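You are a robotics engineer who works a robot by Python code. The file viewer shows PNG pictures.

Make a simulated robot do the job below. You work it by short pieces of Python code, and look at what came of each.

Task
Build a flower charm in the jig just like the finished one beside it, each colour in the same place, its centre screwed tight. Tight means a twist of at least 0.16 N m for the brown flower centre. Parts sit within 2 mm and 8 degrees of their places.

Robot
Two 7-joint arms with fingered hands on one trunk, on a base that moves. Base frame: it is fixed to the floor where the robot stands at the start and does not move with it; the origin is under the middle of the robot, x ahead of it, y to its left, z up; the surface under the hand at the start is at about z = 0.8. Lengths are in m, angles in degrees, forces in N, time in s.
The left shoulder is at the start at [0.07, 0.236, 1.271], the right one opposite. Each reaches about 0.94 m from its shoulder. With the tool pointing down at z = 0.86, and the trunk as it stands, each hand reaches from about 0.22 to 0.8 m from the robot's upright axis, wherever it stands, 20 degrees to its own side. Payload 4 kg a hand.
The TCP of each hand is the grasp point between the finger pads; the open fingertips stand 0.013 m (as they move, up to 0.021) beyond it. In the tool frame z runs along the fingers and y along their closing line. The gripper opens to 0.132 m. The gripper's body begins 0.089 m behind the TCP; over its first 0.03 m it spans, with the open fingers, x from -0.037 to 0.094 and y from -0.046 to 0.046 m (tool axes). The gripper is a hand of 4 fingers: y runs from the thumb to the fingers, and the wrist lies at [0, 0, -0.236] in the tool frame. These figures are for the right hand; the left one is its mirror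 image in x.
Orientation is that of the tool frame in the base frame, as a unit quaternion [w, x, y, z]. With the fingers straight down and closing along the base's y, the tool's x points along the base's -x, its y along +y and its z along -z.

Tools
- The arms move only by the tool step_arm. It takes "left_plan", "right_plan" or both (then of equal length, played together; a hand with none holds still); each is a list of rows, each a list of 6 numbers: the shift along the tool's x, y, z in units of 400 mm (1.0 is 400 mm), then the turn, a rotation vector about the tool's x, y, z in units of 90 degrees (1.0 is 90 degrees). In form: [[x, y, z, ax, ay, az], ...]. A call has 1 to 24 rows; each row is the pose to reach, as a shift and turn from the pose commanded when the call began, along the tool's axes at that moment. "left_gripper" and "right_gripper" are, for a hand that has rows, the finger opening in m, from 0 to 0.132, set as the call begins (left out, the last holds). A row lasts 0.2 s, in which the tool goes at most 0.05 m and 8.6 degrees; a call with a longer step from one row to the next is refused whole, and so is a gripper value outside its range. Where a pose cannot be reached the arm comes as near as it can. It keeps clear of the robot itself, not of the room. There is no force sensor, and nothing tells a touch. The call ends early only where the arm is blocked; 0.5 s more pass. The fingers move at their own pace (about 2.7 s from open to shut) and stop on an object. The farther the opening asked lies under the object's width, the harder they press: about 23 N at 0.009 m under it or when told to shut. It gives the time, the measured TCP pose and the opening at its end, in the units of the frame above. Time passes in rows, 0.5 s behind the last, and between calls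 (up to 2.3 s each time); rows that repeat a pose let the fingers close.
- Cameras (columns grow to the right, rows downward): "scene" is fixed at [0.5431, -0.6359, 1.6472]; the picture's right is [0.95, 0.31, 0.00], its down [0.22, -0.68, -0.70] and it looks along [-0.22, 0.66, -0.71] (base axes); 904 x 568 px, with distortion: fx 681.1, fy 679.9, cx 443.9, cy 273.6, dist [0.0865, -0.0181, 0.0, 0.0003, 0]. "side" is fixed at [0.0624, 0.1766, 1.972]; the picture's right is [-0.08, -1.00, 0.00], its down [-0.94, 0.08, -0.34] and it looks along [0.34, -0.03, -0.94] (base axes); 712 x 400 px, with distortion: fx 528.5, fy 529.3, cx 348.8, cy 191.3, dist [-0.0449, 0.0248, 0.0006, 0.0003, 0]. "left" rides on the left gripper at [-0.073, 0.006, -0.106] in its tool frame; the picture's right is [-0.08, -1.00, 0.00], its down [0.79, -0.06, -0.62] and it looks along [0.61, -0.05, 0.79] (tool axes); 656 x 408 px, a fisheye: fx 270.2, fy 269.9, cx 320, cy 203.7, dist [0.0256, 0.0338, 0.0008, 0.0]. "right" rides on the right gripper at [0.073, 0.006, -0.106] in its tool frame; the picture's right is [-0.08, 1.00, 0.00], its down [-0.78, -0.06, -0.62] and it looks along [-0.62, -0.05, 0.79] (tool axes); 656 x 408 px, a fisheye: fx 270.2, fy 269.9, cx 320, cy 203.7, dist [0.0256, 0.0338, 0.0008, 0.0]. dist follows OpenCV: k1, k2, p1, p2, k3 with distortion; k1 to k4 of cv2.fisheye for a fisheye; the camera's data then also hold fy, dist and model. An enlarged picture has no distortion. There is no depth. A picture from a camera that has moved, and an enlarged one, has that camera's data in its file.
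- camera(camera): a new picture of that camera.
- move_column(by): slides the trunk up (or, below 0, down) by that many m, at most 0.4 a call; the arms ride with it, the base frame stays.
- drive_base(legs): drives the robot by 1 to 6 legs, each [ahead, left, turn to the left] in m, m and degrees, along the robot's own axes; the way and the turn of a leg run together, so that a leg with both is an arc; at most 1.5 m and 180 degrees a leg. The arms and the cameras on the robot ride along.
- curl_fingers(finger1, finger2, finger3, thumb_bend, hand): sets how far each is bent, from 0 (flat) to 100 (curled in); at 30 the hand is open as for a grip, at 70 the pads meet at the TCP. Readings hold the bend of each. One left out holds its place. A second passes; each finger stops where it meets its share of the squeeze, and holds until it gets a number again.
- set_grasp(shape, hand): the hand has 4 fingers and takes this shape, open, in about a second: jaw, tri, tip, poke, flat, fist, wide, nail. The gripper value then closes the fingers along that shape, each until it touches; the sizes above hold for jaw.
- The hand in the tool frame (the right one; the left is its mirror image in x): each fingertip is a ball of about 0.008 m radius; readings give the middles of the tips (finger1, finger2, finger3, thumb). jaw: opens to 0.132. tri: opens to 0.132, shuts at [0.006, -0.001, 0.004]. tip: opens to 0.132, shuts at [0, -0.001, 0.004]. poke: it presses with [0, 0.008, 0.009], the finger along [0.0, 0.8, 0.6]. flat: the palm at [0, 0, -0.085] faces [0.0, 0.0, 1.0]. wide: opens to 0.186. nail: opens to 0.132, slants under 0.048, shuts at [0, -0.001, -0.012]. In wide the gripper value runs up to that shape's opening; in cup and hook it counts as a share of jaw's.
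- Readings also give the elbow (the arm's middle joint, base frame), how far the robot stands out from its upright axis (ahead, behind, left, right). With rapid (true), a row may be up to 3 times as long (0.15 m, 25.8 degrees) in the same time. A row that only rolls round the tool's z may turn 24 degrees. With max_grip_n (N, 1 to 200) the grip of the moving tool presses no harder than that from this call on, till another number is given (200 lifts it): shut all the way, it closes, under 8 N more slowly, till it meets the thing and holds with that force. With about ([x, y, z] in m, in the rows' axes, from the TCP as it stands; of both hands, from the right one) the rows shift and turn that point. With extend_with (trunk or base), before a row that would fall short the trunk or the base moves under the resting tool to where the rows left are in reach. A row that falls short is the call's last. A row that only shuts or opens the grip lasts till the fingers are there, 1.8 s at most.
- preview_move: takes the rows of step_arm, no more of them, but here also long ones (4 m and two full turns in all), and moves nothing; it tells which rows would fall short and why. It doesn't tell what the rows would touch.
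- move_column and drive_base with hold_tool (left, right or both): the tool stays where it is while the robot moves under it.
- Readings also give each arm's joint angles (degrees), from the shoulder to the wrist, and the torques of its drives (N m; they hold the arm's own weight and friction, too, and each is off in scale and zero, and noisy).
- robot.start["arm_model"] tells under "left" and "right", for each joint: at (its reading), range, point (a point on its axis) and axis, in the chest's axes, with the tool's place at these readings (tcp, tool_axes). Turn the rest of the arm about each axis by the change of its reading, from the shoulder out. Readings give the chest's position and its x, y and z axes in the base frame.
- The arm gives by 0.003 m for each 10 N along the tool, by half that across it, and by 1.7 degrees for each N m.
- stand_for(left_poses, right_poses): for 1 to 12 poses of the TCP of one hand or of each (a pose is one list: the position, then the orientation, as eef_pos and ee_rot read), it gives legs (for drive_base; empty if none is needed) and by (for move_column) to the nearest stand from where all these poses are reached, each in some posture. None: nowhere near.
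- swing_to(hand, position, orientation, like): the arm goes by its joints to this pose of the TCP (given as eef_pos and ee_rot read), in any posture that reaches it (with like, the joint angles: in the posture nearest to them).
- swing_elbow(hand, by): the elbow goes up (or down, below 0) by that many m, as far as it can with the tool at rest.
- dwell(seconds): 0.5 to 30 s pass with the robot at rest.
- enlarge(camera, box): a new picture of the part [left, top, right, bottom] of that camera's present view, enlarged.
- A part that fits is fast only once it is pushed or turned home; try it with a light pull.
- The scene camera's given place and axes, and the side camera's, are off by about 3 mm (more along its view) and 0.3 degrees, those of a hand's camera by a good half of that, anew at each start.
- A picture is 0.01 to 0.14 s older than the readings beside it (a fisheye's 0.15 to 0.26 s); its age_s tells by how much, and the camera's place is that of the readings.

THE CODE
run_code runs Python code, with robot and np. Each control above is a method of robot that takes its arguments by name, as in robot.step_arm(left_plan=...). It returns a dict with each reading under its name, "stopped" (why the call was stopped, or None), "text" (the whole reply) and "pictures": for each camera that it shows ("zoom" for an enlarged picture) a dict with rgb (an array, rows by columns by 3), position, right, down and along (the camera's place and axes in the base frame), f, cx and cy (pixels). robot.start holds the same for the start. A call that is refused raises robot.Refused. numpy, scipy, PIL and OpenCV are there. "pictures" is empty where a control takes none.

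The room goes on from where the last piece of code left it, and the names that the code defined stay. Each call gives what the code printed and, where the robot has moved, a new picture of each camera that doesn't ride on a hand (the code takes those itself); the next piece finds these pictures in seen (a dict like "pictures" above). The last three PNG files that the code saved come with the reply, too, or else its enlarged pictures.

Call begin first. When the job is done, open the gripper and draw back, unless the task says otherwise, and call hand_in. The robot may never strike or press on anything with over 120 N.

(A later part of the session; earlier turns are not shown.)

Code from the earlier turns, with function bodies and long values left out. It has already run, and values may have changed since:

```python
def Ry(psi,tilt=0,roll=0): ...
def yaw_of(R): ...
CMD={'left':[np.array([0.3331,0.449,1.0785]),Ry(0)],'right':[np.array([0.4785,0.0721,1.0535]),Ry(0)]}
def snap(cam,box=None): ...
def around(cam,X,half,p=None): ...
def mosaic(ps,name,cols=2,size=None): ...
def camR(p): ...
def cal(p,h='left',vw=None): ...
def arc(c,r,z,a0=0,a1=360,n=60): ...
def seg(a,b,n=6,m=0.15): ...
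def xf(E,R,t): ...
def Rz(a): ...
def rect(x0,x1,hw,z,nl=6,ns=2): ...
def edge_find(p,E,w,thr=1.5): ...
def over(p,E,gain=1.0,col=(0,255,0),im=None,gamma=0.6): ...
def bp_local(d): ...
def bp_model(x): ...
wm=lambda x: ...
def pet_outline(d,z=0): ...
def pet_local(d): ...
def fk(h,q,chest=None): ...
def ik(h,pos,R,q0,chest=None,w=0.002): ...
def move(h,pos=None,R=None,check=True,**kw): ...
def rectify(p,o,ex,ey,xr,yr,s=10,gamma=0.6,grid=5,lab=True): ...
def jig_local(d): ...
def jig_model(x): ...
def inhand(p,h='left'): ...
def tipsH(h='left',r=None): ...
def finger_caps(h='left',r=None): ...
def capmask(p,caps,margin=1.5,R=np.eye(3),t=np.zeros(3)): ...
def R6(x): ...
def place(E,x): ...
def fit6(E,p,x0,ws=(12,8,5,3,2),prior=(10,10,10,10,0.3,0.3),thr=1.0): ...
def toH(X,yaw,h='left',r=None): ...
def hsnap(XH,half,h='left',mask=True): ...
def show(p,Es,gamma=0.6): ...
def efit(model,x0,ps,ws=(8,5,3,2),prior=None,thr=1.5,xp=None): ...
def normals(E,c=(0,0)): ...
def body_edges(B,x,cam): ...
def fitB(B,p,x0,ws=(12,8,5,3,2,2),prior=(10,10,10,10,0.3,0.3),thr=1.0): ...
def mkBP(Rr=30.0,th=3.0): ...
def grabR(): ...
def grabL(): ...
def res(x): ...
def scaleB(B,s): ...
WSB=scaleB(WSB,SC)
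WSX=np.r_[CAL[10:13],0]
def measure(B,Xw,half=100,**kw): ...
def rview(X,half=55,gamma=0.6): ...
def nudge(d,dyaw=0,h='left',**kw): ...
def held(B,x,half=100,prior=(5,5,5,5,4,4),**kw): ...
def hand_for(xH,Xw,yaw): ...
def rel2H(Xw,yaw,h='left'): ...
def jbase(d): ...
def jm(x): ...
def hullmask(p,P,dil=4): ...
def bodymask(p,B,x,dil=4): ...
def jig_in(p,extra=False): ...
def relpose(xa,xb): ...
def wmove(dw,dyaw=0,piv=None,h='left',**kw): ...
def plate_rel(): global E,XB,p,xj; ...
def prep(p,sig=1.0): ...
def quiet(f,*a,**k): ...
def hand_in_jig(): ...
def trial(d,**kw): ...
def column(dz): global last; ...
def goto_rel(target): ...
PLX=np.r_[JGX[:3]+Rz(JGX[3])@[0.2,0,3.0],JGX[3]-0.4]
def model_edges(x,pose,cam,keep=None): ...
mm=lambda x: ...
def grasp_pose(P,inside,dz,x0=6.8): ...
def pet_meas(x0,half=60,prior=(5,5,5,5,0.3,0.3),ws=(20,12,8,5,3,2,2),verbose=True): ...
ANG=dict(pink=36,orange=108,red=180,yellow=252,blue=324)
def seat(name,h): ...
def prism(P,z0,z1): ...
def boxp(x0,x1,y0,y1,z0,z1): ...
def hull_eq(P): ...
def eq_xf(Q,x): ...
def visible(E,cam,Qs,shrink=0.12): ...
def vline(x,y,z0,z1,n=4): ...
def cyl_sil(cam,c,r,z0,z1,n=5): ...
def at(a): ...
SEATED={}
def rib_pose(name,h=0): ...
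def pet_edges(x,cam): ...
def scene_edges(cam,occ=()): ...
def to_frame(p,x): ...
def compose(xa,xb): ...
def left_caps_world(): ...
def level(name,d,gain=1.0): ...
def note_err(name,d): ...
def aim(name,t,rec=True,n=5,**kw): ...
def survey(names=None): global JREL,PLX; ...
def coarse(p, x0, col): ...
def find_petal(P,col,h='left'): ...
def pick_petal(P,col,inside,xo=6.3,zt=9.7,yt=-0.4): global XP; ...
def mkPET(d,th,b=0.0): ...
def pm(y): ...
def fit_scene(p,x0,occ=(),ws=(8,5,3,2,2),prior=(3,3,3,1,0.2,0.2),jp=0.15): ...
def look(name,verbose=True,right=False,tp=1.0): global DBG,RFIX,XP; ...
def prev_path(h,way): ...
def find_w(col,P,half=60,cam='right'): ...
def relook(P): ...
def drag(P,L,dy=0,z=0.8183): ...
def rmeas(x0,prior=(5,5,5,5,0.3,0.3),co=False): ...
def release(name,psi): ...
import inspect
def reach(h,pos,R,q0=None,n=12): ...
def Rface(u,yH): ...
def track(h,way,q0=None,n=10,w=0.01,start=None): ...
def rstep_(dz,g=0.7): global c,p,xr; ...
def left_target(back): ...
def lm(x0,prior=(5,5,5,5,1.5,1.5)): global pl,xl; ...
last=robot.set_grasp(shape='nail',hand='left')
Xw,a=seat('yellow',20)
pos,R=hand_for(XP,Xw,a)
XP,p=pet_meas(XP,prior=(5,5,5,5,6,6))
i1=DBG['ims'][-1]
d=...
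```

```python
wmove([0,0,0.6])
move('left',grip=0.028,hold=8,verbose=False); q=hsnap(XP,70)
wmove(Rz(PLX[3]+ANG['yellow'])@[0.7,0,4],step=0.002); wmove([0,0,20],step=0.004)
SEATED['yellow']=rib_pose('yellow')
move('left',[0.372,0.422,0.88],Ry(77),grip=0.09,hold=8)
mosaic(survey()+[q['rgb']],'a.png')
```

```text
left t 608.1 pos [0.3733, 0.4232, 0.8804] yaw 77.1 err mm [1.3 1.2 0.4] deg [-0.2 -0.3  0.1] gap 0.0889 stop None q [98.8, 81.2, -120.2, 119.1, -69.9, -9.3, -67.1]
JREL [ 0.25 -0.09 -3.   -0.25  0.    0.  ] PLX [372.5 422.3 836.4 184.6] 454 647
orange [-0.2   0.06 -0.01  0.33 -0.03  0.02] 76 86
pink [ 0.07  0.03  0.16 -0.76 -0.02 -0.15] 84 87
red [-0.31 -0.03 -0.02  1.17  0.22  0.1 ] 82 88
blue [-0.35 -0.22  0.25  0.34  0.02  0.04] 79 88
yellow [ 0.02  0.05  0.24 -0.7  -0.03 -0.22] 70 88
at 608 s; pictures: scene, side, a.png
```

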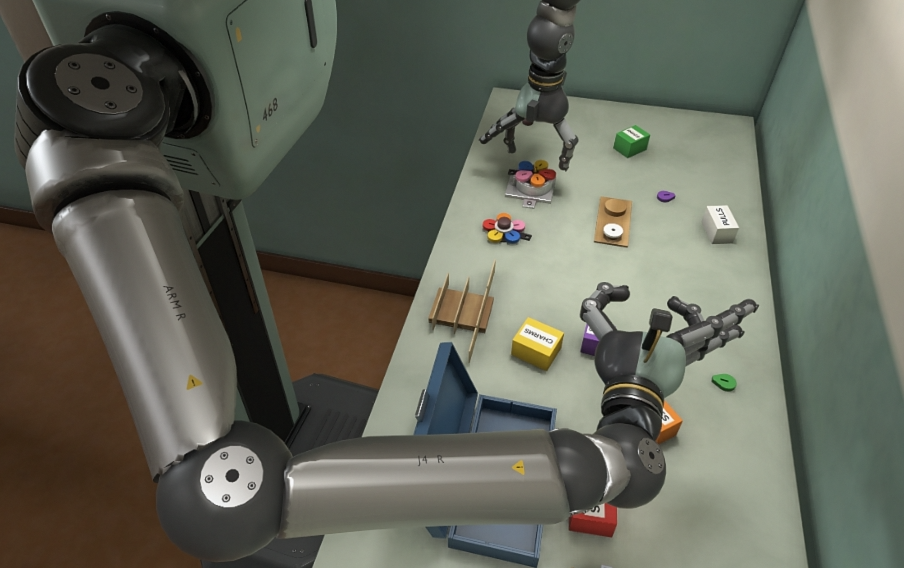

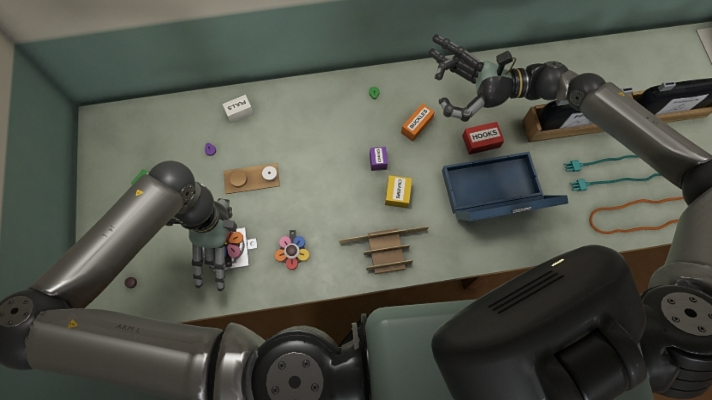

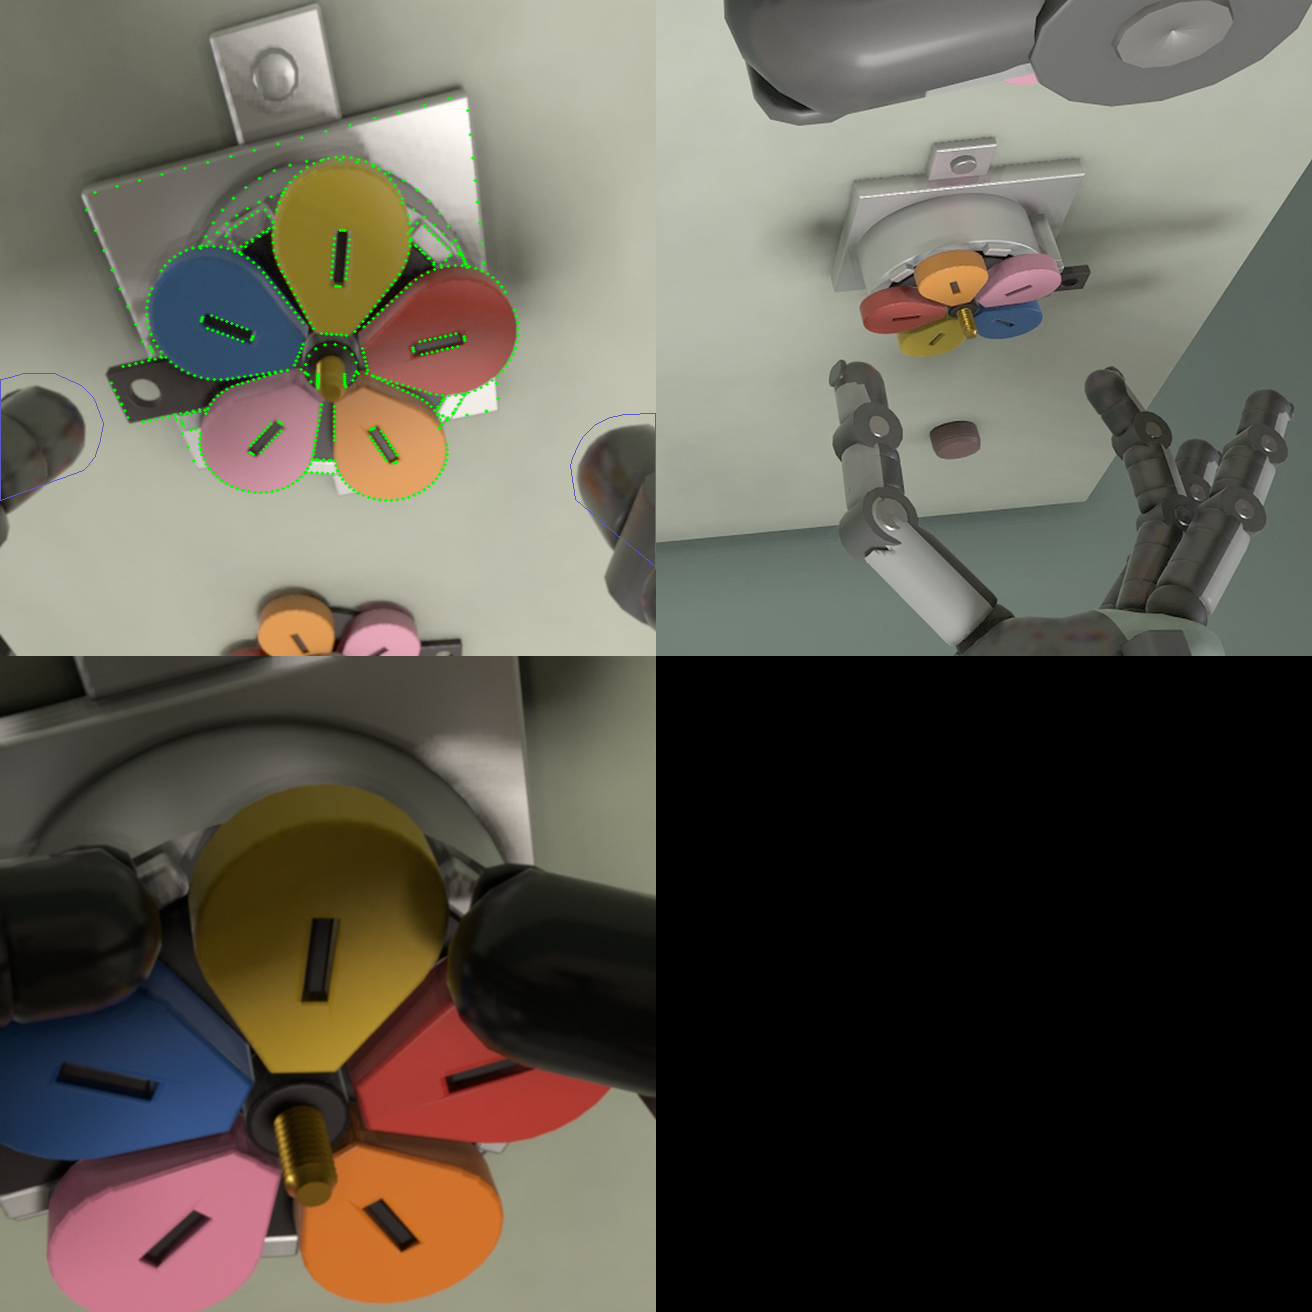

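```python
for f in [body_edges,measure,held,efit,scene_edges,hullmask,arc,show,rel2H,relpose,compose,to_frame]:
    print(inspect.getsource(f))
print({k:(v.shape if hasattr(v,'shape') else v) for k,v in WSB.items()} if isinstance(WSB,dict) else type(WSB), WSX)
move('left',(0.40,0.40,0.91),Ry(90),verbose=False)
last=robot.set_grasp(shape='tip',hand='left')
move('left',(0.5397,0.3242,0.87),Ry(90),grip=0.048,hold=5); print(tipsH())
x0=np.r_[toH(WSX[:3],90),0,0]; p=hsnap(x0,60); xw,info=fitB(WSB,p,x0,ws=(20,12,8,5,3,2,2),prior=(5,5,5,0.01,0.3,0.3)); print(x0,np.round(xw,2),info)
mosaic([show(p,[body_edges(WSB,xw,p['position'])]),snap('left')],'a.png',size=656)
```

```text
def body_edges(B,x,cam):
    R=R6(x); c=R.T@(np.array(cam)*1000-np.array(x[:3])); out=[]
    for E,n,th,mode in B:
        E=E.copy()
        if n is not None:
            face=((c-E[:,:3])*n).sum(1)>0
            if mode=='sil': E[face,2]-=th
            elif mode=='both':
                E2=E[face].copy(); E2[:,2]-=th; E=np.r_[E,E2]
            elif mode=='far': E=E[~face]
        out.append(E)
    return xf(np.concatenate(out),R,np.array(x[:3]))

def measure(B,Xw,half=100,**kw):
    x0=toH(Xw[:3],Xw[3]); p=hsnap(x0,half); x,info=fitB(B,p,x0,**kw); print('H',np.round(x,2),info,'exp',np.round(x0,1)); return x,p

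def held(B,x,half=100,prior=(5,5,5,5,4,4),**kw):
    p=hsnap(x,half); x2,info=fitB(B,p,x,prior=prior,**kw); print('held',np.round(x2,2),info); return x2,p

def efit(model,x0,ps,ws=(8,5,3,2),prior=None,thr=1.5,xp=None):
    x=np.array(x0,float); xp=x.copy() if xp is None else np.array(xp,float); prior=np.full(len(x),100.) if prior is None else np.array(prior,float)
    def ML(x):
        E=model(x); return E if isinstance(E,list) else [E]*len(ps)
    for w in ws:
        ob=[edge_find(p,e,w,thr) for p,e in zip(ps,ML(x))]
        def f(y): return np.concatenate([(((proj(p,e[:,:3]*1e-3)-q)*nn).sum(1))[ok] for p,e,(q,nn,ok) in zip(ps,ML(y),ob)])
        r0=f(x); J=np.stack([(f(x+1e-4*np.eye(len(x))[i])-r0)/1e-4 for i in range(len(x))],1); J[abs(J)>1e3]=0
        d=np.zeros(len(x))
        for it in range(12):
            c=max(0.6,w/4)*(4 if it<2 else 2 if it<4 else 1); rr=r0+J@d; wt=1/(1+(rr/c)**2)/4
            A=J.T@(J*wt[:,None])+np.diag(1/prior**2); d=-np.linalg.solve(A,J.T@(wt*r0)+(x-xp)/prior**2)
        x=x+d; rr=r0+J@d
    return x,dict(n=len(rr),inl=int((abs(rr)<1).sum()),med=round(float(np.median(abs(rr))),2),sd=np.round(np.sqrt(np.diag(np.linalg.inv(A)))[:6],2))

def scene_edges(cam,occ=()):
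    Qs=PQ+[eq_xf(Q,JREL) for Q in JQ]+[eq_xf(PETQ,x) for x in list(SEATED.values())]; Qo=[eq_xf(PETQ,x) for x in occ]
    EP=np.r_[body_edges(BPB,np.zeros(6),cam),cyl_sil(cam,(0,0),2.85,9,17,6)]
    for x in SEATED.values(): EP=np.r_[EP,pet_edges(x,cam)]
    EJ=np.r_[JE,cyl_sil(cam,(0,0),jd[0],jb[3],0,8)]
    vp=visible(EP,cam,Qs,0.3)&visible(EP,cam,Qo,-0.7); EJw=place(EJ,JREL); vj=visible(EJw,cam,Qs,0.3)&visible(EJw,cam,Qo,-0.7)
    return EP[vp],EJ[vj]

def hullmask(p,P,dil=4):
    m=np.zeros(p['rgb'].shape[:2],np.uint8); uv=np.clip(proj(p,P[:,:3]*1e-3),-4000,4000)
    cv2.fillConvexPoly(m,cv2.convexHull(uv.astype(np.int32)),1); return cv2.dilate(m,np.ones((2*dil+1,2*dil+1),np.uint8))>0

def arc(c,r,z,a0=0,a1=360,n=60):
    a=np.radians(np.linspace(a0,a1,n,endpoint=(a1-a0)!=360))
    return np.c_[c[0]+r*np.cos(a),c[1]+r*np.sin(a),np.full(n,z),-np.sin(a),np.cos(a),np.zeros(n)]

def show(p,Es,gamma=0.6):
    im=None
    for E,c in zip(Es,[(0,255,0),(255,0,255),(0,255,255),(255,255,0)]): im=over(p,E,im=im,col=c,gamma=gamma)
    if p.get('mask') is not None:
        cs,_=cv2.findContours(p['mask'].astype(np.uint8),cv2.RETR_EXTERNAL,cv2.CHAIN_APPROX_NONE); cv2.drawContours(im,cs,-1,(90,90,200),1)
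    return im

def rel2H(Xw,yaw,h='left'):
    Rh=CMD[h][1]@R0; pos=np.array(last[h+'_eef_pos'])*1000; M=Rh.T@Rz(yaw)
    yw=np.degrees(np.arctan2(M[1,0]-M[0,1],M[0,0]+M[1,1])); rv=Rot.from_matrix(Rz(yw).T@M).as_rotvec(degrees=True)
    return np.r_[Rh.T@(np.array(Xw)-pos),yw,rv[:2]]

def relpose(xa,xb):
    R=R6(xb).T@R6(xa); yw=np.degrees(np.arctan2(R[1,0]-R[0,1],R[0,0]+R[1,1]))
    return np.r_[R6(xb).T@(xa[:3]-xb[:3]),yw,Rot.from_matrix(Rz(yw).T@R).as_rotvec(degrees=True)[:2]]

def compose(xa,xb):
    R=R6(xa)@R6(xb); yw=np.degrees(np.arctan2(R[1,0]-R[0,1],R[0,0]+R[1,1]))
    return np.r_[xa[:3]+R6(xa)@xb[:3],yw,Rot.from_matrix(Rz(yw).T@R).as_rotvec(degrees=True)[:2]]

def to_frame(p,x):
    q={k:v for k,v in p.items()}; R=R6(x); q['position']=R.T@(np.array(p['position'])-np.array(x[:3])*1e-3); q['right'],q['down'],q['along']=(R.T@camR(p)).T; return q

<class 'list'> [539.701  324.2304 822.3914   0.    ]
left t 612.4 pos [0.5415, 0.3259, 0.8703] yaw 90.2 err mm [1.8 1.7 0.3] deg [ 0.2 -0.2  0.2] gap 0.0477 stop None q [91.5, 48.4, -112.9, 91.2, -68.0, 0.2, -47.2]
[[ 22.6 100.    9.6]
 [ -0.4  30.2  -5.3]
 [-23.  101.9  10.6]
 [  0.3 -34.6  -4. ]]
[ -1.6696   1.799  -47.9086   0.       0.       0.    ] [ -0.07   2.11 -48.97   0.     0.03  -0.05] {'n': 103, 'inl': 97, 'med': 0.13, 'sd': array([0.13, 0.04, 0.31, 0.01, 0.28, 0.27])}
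at 612 s; pictures: scene, side, a.png
```

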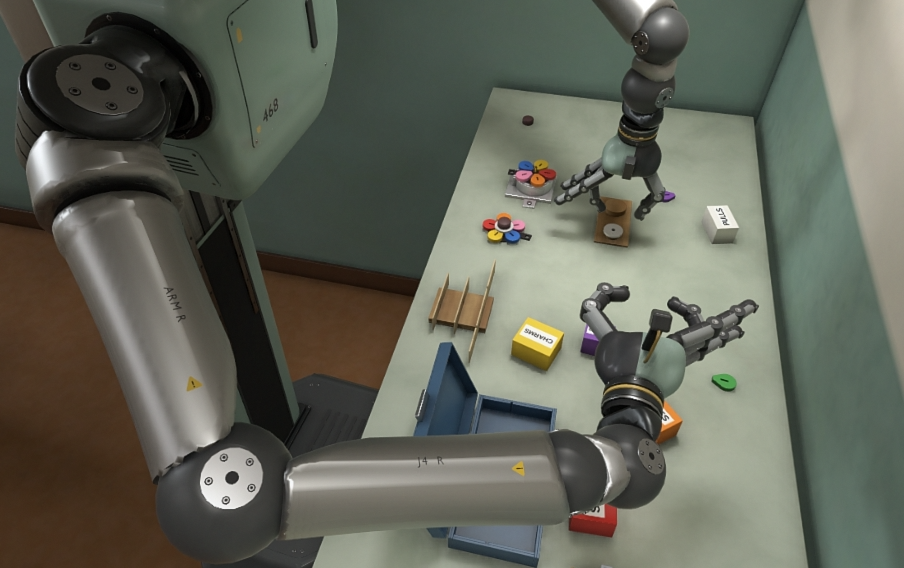

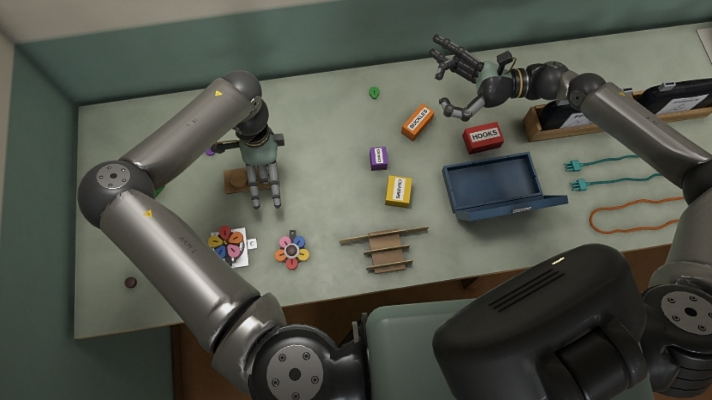

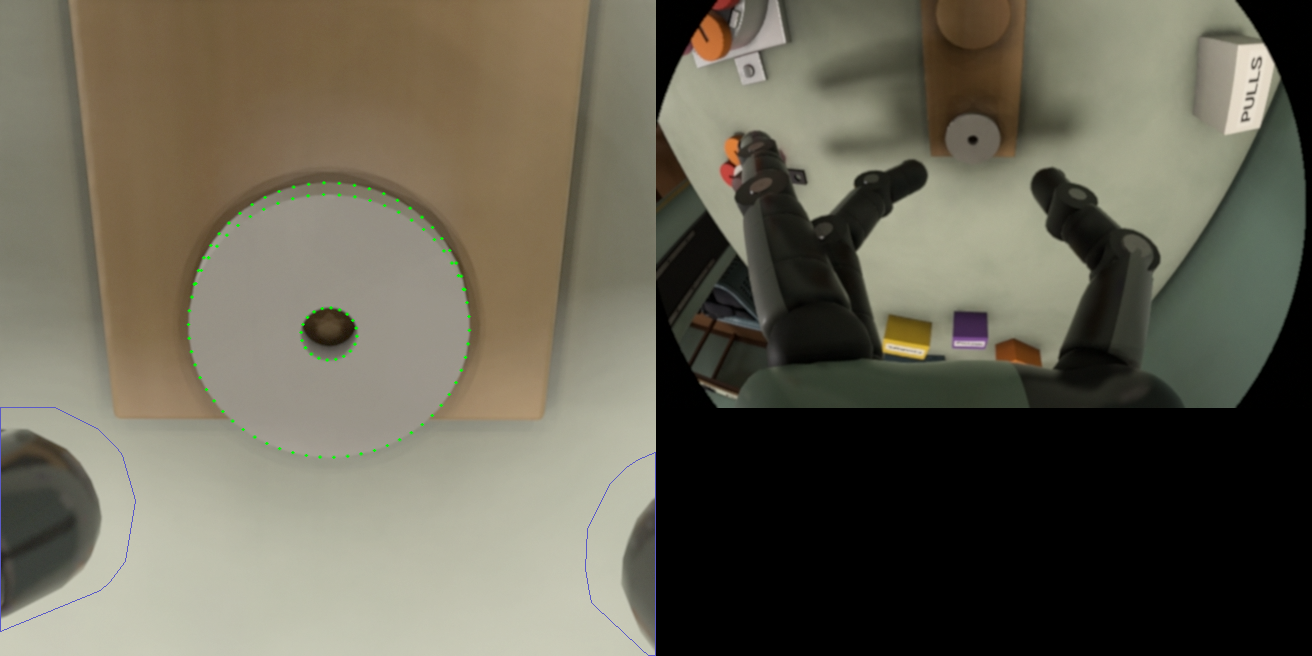

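```python
TW=np.array([0,-0.2,-2.5])
def wm(x0,prior=(5,5,5,0.01,0.3,0.3)):
    global xw,p
    p=hsnap(x0,65); xw,info=fitB(WSB,p,np.array(x0,float),ws=(20,12,8,5,3,2,2),prior=prior); print('washer',np.round(xw,2),info['inl'],info['n'],info['med'])
nudge(xw[:3]-TW+[0,0,10],step=0.01); wm(np.r_[TW-[0,0,10],0,0,0])
nudge(xw[:3]-TW); wm(np.r_[TW,0,0,0])
for k in range(3):
    e=xw[:3]-TW
    if abs(e[0])<0.6 and abs(e[1])<1.0 and abs(e[2])<0.6: break
    nudge(0.6*e); wm(np.r_[TW,0,0,0])
move('left',grip=0.0,max_grip_n=5,hold=10); wm(xw,prior=(5,5,5,0.01,4,4)); print(tipsH())
nudge([0,0,10],step=0.003,hold=4); wm(xw,prior=(5,5,5,0.01,6,6)); print(last['left_finger_gap'])
mosaic([show(p,[body_edges(WSB,xw,p['position'])]),around('scene',WSX[:3]*1e-3+[0,0,0.01],35)['rgb']],'a.png',size=656)
```

```text
washer [ -1.47  -1.2  -11.49  -0.     0.03  -0.05] 102 104 0.25
washer [ 1.41 -1.08 -2.81  0.    0.04 -0.04] 99 105 0.33
washer [ 0.88  0.77 -3.58 -0.    0.02 -0.04] 99 103 0.23
washer [ 1.11  0.67 -2.47 -0.    0.04 -0.03] 99 103 0.26
washer [ 0.12 -0.27 -2.54 -0.    0.04 -0.03] 103 105 0.24
left t 620.7 pos [0.5391, 0.3245, 0.8241] yaw 90.2 err mm [ 1.3 -0.2  0.4] deg [ 0.2 -0.2  0.2] gap 0.0285 stop None q [88.1, 46.3, -116.5, 87.9, -61.8, -0.7, -47.9]
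washer [ 2.24  0.25 -0.79  0.   -0.88  3.75] 57 74 0.42
[[ 22.8  86.4  -0. ]
 [  0.4  21.5  -4.7]
 [-23.   83.   -2.3]
 [  0.1 -24.8  -3.8]]
washer [ 2.39  0.31 -0.59  0.   -0.83  3.43] 47 63 0.36
0.0285
at 622 s; pictures: scene, side, a.png
```

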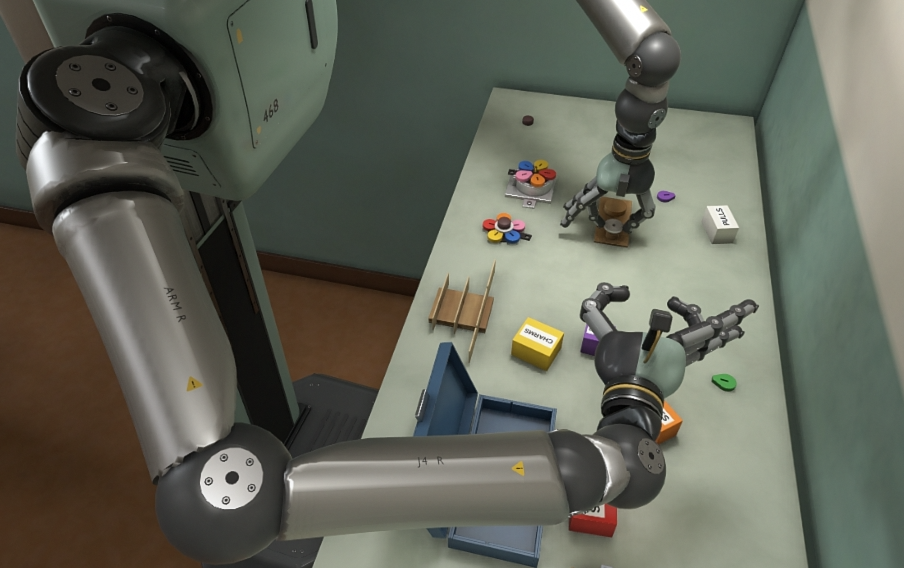

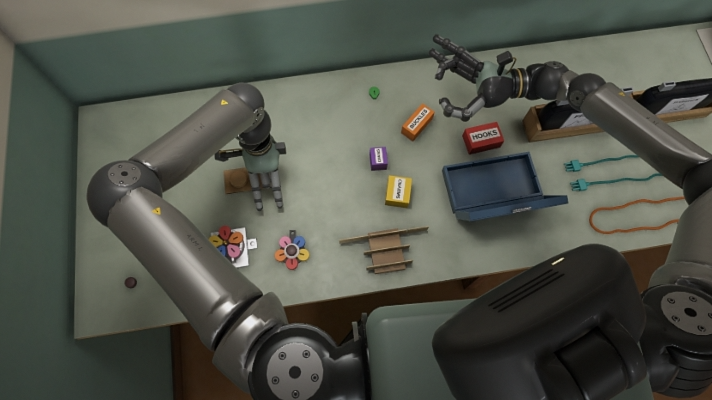

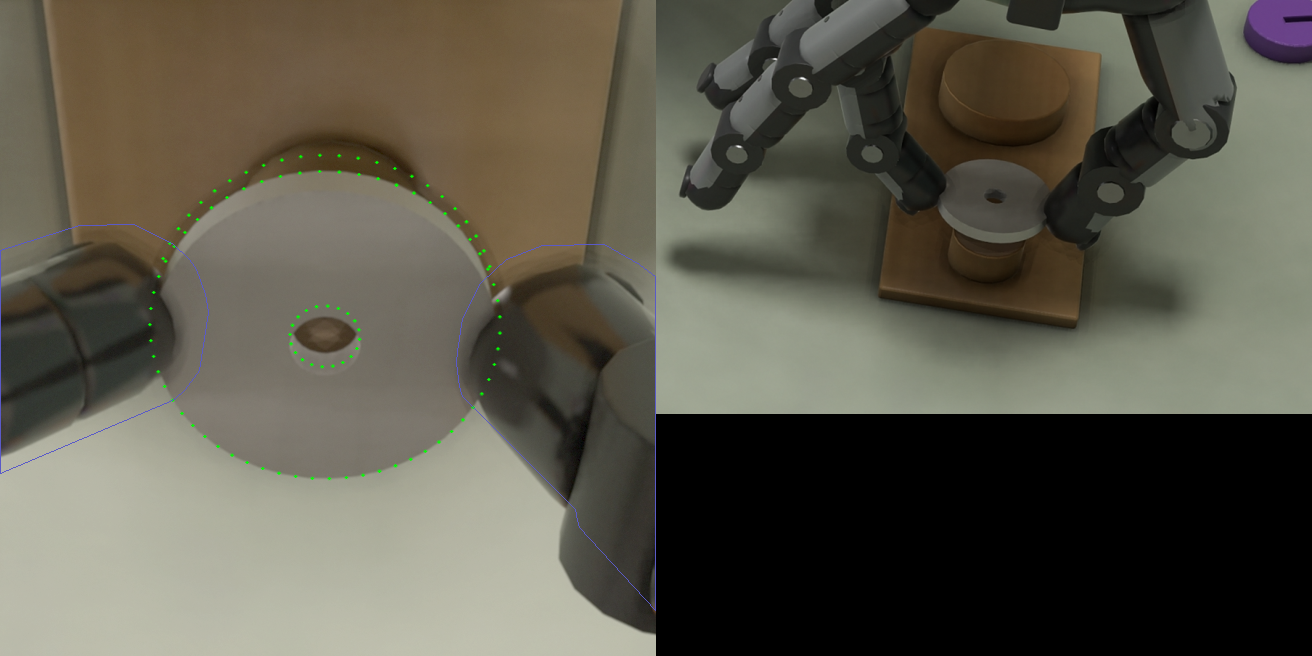

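```python
def multifit(B,p,x0,prior,offs,ws=(5,3,2,2)):
    best=None
    for o in offs:
        x,info=fitB(B,p,np.array(x0,float)+o,ws=ws,prior=prior)
        s=info['inl']-10*info['med']
        if best is None or s>best[0]: best=(s,x,info)
    return best[1],best[2]
offs=[np.array([dx,0,0,0,0,ty]) for dx in(-0.8,0,0.8) for ty in(-3,0,3)]
xw,info=multifit(WSB,p,np.r_[TW,0,0,0],(2,2,2,0.01,4,4),offs); print(np.round(xw,2),info)
i0=show(p,[body_edges(WSB,xw,p['position'])])
assert info['inl']>0.8*info['n']
move('left',CMD['left'][0]+[0,0,0.055],step=0.012,verbose=False)
pos,R=hand_for(xw,PLX[:3]+[0,0,19.4+3.9+10],90); print(pos)
move('left',pos+[0,0,0.012],R,step=0.025,verbose=False); move('left',pos,R,step=0.006,hold=3)
def wlook(verbose=True):
    global xw,DBG
    xs0=rel2H(PLX[:3],PLX[3]); pw=hsnap(xs0,118); pt=hsnap(xw,65)
    xw,i2=fitB(WSB,pt,xw,ws=(5,3,2,2),prior=(1,1,1,0.01,2,2))
    W=place(np.r_[arc((0,0),17.1,0),arc((0,0),17.1,-3.9)],xw)
    pw['mask']=pw['mask']|hullmask(pw,W,4)
    xs,i1,Es=fit_scene(pw,xs0,ws=(12,8,5,3,2,2),jp=0.3)
    rel=relpose(xw,xs[:6]); bot=rel[:3]+R6(rel)@[0,0,-3.9]; nz=R6(rel)[:,2]
    stud=place(np.r_[arc((0,0),1.9,19.4,n=16)],xs[:6])
    pr=around('right',PLX[:3]*1e-3+[0,0,-0.003],32)
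    DBG=dict(ims=[show(pw,[Es]),(255*(pr['rgb']/255.)**0.6).astype(np.uint8),show(pt,[body_edges(WSB,xw,pt['position']),stud]),around('scene',PLX[:3]*1e-3+[0,0,0.02],30)['rgb']],xs=xs)
    dw=Rz(PLX[3])@bot; nw=Rz(PLX[3])@nz
    if verbose: print('washer bottom (world axes)',np.round(dw,2),'tilt',np.round(np.degrees(nw[:2]),1),'jig',np.round(xs[6:],2),i1['inl'],i1['n'],i2['inl'],i2['n'],'xw',np.round(xw,1))
    return np.r_[dw,np.degrees(nw[:2])]
d=wlook(); mosaic(DBG['ims'],'a.png',size=656)
```

```text
[ 0.15  0.1  -2.36 -0.   -0.32 -0.16] {'n': 83, 'inl': 74, 'med': 0.27, 'sd': array([0.22, 0.06, 0.38, 0.01, 0.47, 0.48])}
[0.3726 0.4221 0.8721]
left t 627.3 pos [0.3755, 0.4228, 0.8711] yaw 90.2 err mm [ 2.9  0.7 -1. ] deg [ 0.1 -0.1  0.2] gap 0.0285 stop None q [93.4, 80.5, -115.3, 117.7, -70.1, -9.4, -54.4]
washer bottom (world axes) [ 2.31  0.52 31.86] tilt [-0.3 -0.1] jig [ 0.01  0.21 -0.1 ] 265 384 76 83 xw [ 0.2  0.1 -2.3 -0.  -0.6 -0.2]
at 627 s; pictures: scene, side, a.png
```

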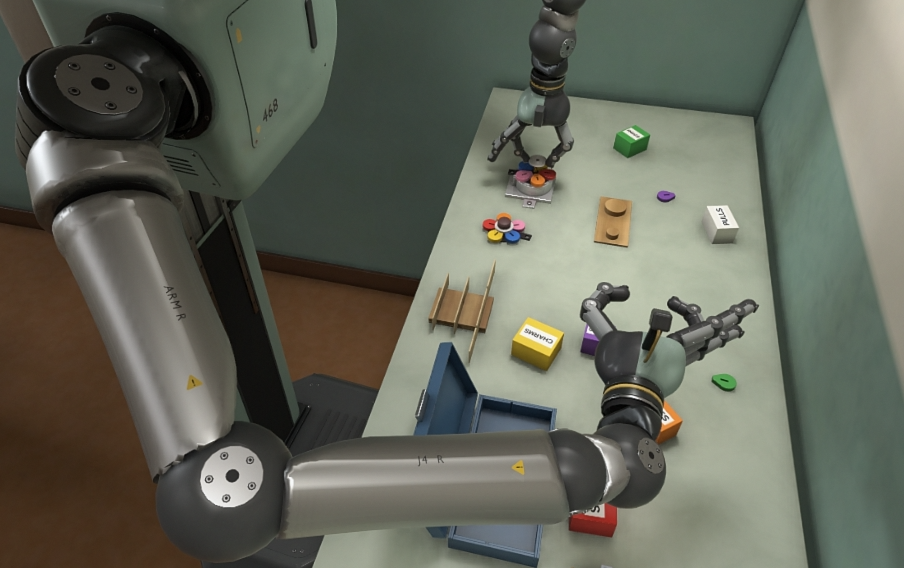

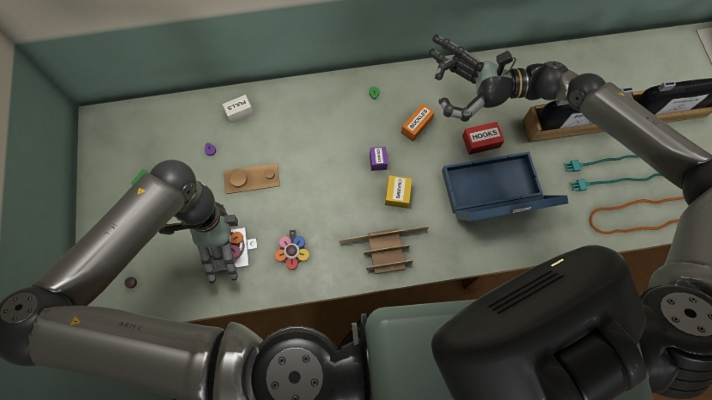

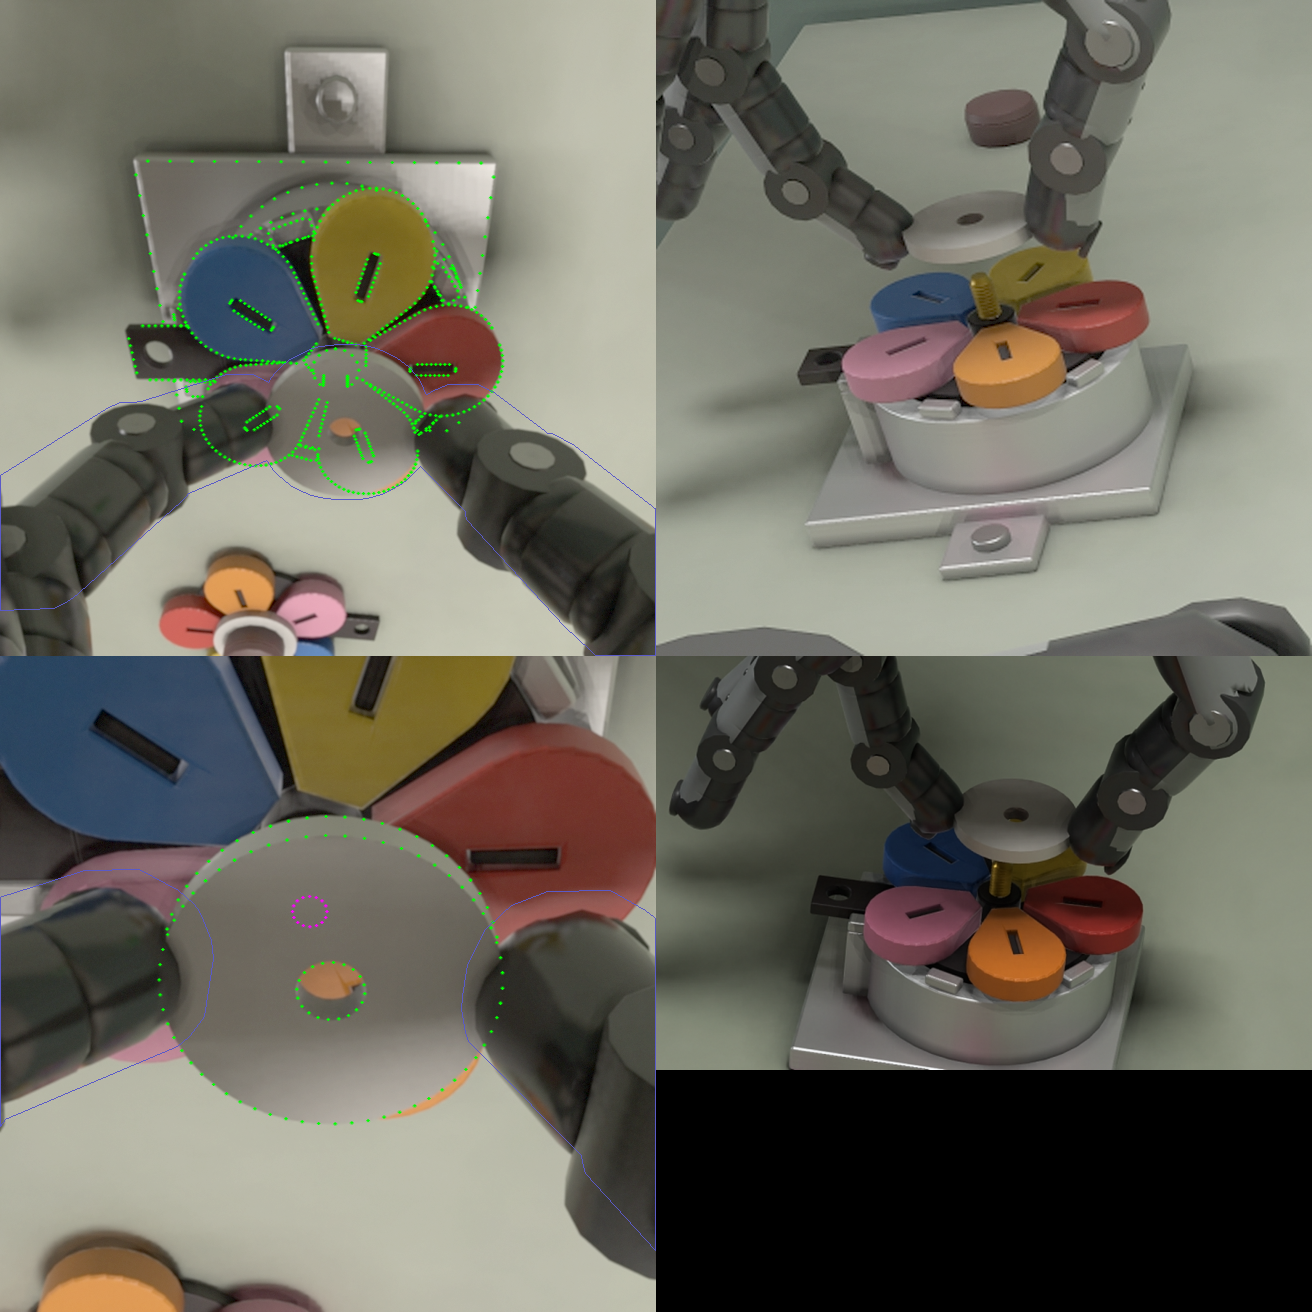

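```python
FIX={'scene':np.zeros(6),'right':np.zeros(6)}
def other_view(cam,half,W):
    pr=around(cam,PLX[:3]*1e-3+[0,0,0.004]+FIX[cam][:3]*1e-3,half)
    if cam=='right': pr=cal(pr,'right')
    caps,Rh,t=left_caps_world(); T=tipsH(); caps=caps+[(T[i],np.array([T[i][0],45,70]),10) for i in (0,2)]
    x0=np.r_[PLX,0,0]+FIX[cam]; m0=capmask(pr,caps,2.0,Rh,t+FIX[cam][:3])
    pr['mask']=m0|hullmask(pr,place(W,x0),5)
    x,i2,E=fit_scene(pr,x0,ws=(24,16,12,8,5,3,2,2),prior=(4,4,4,0.5,0.2,0.2),jp=0.05); FIX[cam]=x[:6]-np.r_[PLX,0,0]
    q=to_frame(pr,x[:6]); q['mask']=m0; q.pop('_g',None)
    return q,xf(E-np.r_[x[:3],0,0,0],R6(x[:6]).T,0),i2
def wlook(verbose=True):
    global xw,DBG
    xs0=rel2H(PLX[:3],PLX[3]); pw=hsnap(xs0,118); pt=hsnap(xw,65)
    xw,i2=fitB(WSB,pt,xw,ws=(5,3,2,2),prior=(1,1,1,0.01,2,2))
    W0=np.r_[arc((0,0),17.1,0),arc((0,0),17.1,-3.9)]
    pw['mask']=pw['mask']|hullmask(pw,place(W0,xw),4)
    xs,i1,Es=fit_scene(pw,xs0,ws=(12,8,5,3,2,2),jp=0.3)
    rel=relpose(xw,xs[:6]); rel1=rel.copy()
    qs,E1,j1=other_view('scene',32,place(W0,rel)); qr,E2,j2=other_view('right',32,place(W0,rel))
    ql=to_frame(pt,xs[:6])
    rel,i3=fitB(WSB,[ql,qs,qr],rel,ws=(10,6,4,3,2,2),prior=(3,3,3,0.01,1,1))
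    def out(rel):
        bot=rel[:3]+R6(rel)@[0,0,-3.9]; nz=R6(rel)[:,2]; return np.r_[Rz(PLX[3])@bot,np.degrees((Rz(PLX[3])@nz)[:2])]
    stud=arc((0,0),1.9,19.4,n=16)
    DBG=dict(ims=[show(pw,[Es]),show(qr,[E2,body_edges(WSB,rel,qr['position'])]),show(ql,[body_edges(WSB,rel,ql['position']),stud]),show(qs,[E1,body_edges(WSB,rel,qs['position'])])],xs=xs,raw=[pt,qr,qs])
    if verbose: print('left only',np.round(out(rel1),2),'joint',np.round(out(rel),2),'| inl',i1['inl'],i1['n'],j1['inl'],j1['n'],j2['inl'],j2['n'],i3['inl'],i3['n'],'xw',np.round(xw,1),'xs-xs0',np.round(xs[:6]-xs0,1))
    return out(rel)
d=wlook(); print(FIX); mosaic(DBG['ims'],'a.png',size=656)
```

```text
left only [ 2.3   0.54 31.89 -0.4  -0.11] joint [ 2.2  -0.46 30.39 -0.21  0.64] | inl 264 385 208 393 223 386 171 223 xw [ 0.3  0.1 -2.3 -0.  -0.7 -0.2] xs-xs0 [ 0.3 -0.6 -3.4 -0.2  0.  -0. ]
{'scene': array([3.8477, 4.7141, 1.2123, 0.5418, 0.1228, 0.1614]), 'right': array([-2.065 ,  1.9545, -2.3373,  0.2592, -0.0455,  0.0717])}
at 627 s; pictures: a.png
```

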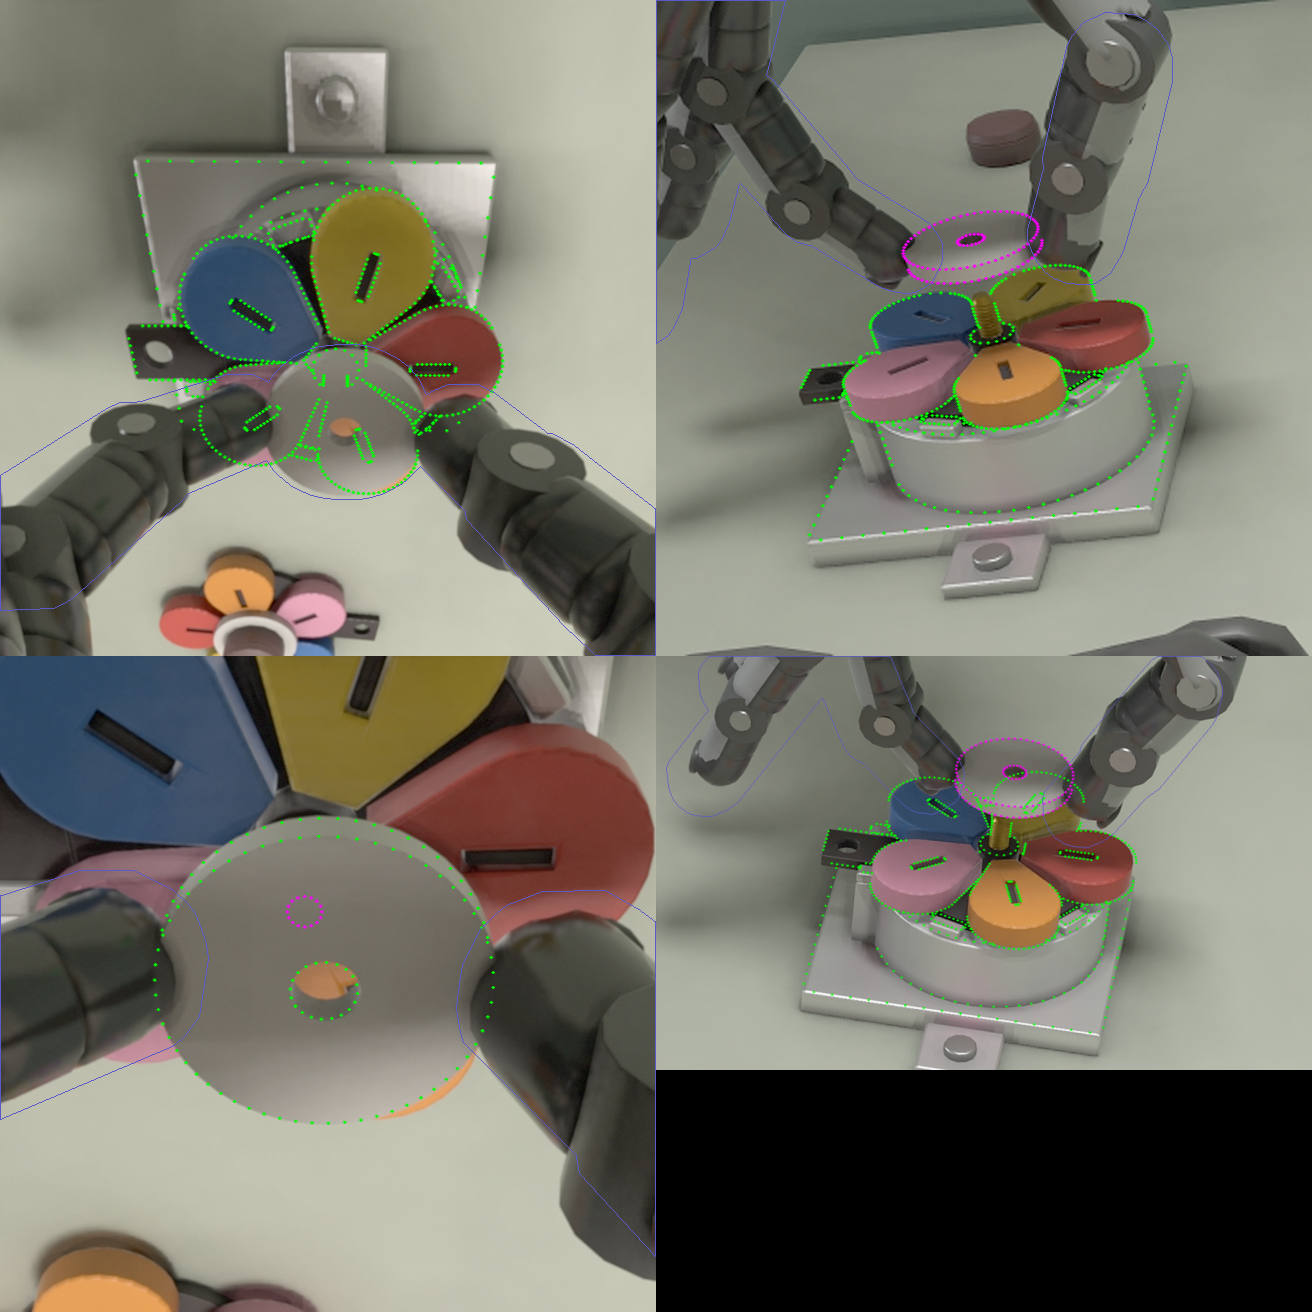

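```python
EW=[d[:3]-CMD['left'][0]*1000]
def waim(t,rec=True,n=4,lk=None):
    c=np.array(t,float)-np.mean(EW[-n:],0); wmove(c-CMD['left'][0]*1000); print(t,end=' -> '); d=(lk or wlook)()
    if rec: EW.append(d[:3]-CMD['left'][0]*1000)
    return d
d=waim([0,0,24.5]); d=waim([0,0,21.2])
if max(abs(d[0]),abs(d[1]))>0.6: d=waim([0,0,20.6])
mosaic(DBG['ims'],'a.png',size=656)
```

```text
[0, 0, 24.5] -> left only [-1.69  0.99 25.75 -0.47 -0.19] joint [-1.53  0.01 24.26 -0.35  0.77] | inl 253 358 216 385 194 362 142 224 xw [ 0.3  0.1 -2.2 -0.  -0.7 -0.3] xs-xs0 [ 0.   0.9 -1.8 -0.1  0.  -0.1]
[0, 0, 21.2] -> left only [-2.45  0.35 21.56 -0.47 -0.09] joint [-2.22 -0.55 20.16 -0.44  0.41] | inl 237 350 198 363 188 346 146 222 xw [ 0.3  0.1 -2.2 -0.  -0.7 -0.2] xs-xs0 [ 0.3  0.6 -1.9 -0.1  0.  -0.1]
[0, 0, 20.6] -> left only [-0.97 -0.14 21.72 -0.46 -0.06] joint [-0.86 -0.88 20.3  -0.38  0.08] | inl 233 358 202 359 190 348 170 223 xw [ 0.3  0.1 -2.2 -0.  -0.7 -0.2] xs-xs0 [ 1.   0.  -2.1 -0.1  0.  -0.1]
at 631 s; pictures: scene, side, a.png
```

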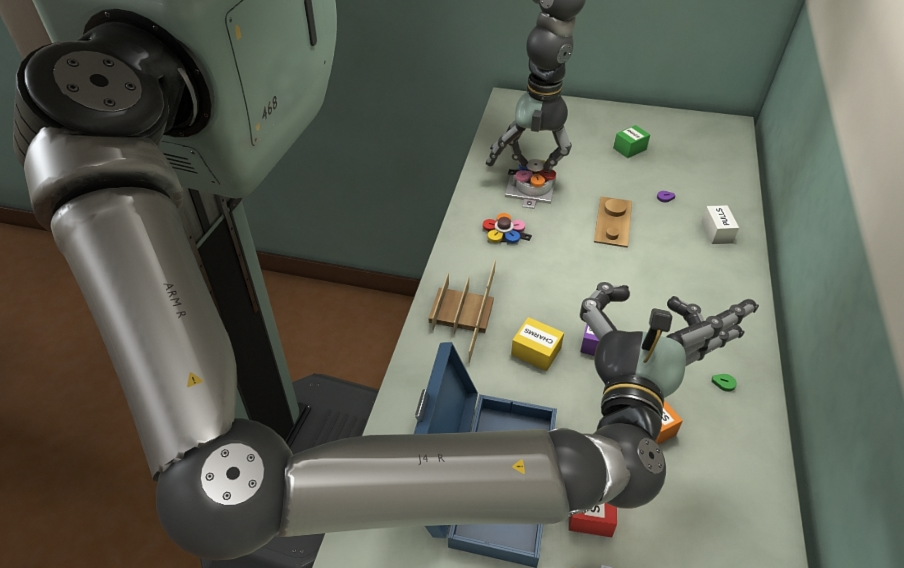

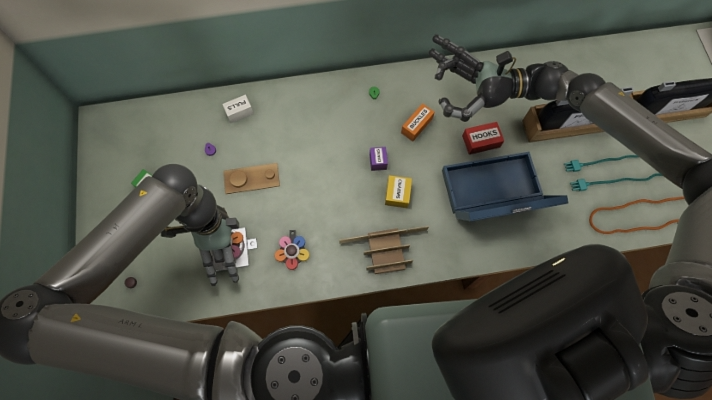

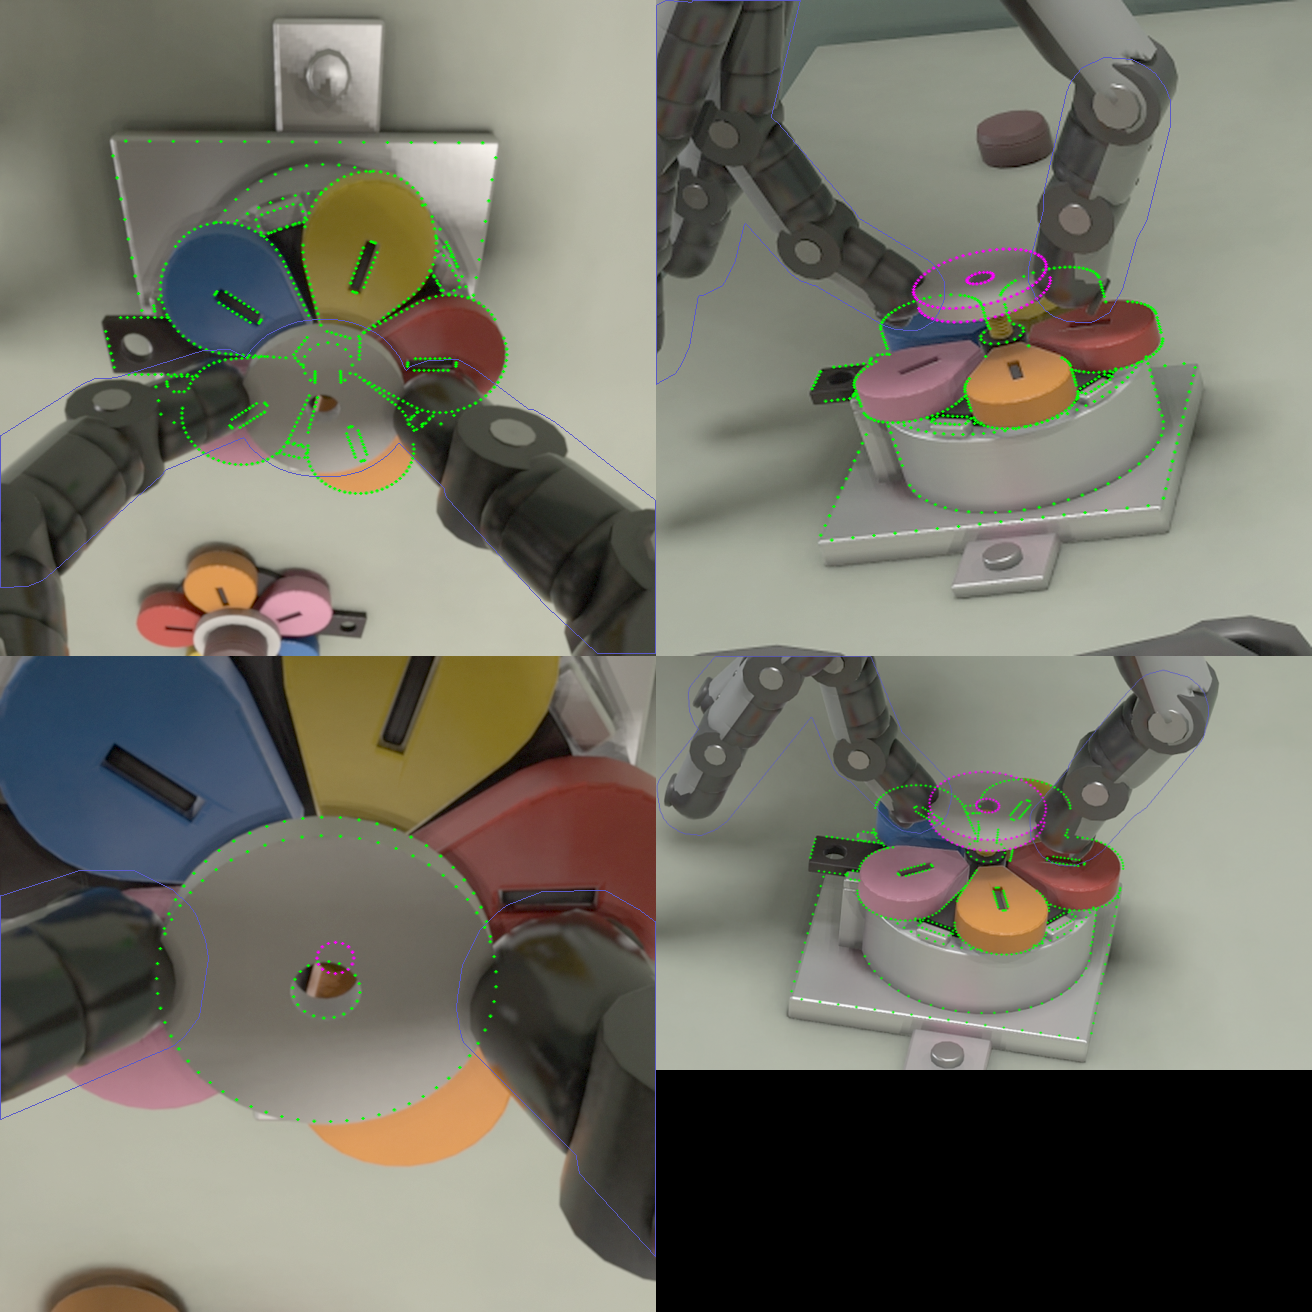

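```python
def holepic(): return (255*(hsnap(xw,18)['rgb']/255.)**0.6).astype(np.uint8)
h0=holepic()
EW=EW[1:]
d=waim([0,0,20.0]); h1=holepic()
mosaic([h0,h1,DBG['ims'][1],DBG['ims'][2]],'a.png',size=656)
```

```text
[0, 0, 20.0] -> left only [ 0.52 -0.22 20.63 -0.47 -0.07] joint [ 0.5  -0.92 19.26 -0.06 -0.01] | inl 226 349 202 352 193 343 169 225 xw [ 0.3  0.1 -2.2 -0.  -0.7 -0.2] xs-xs0 [ 0.   0.7 -1.6 -0.1  0.  -0.1]
at 632 s; pictures: scene, side, a.png
```

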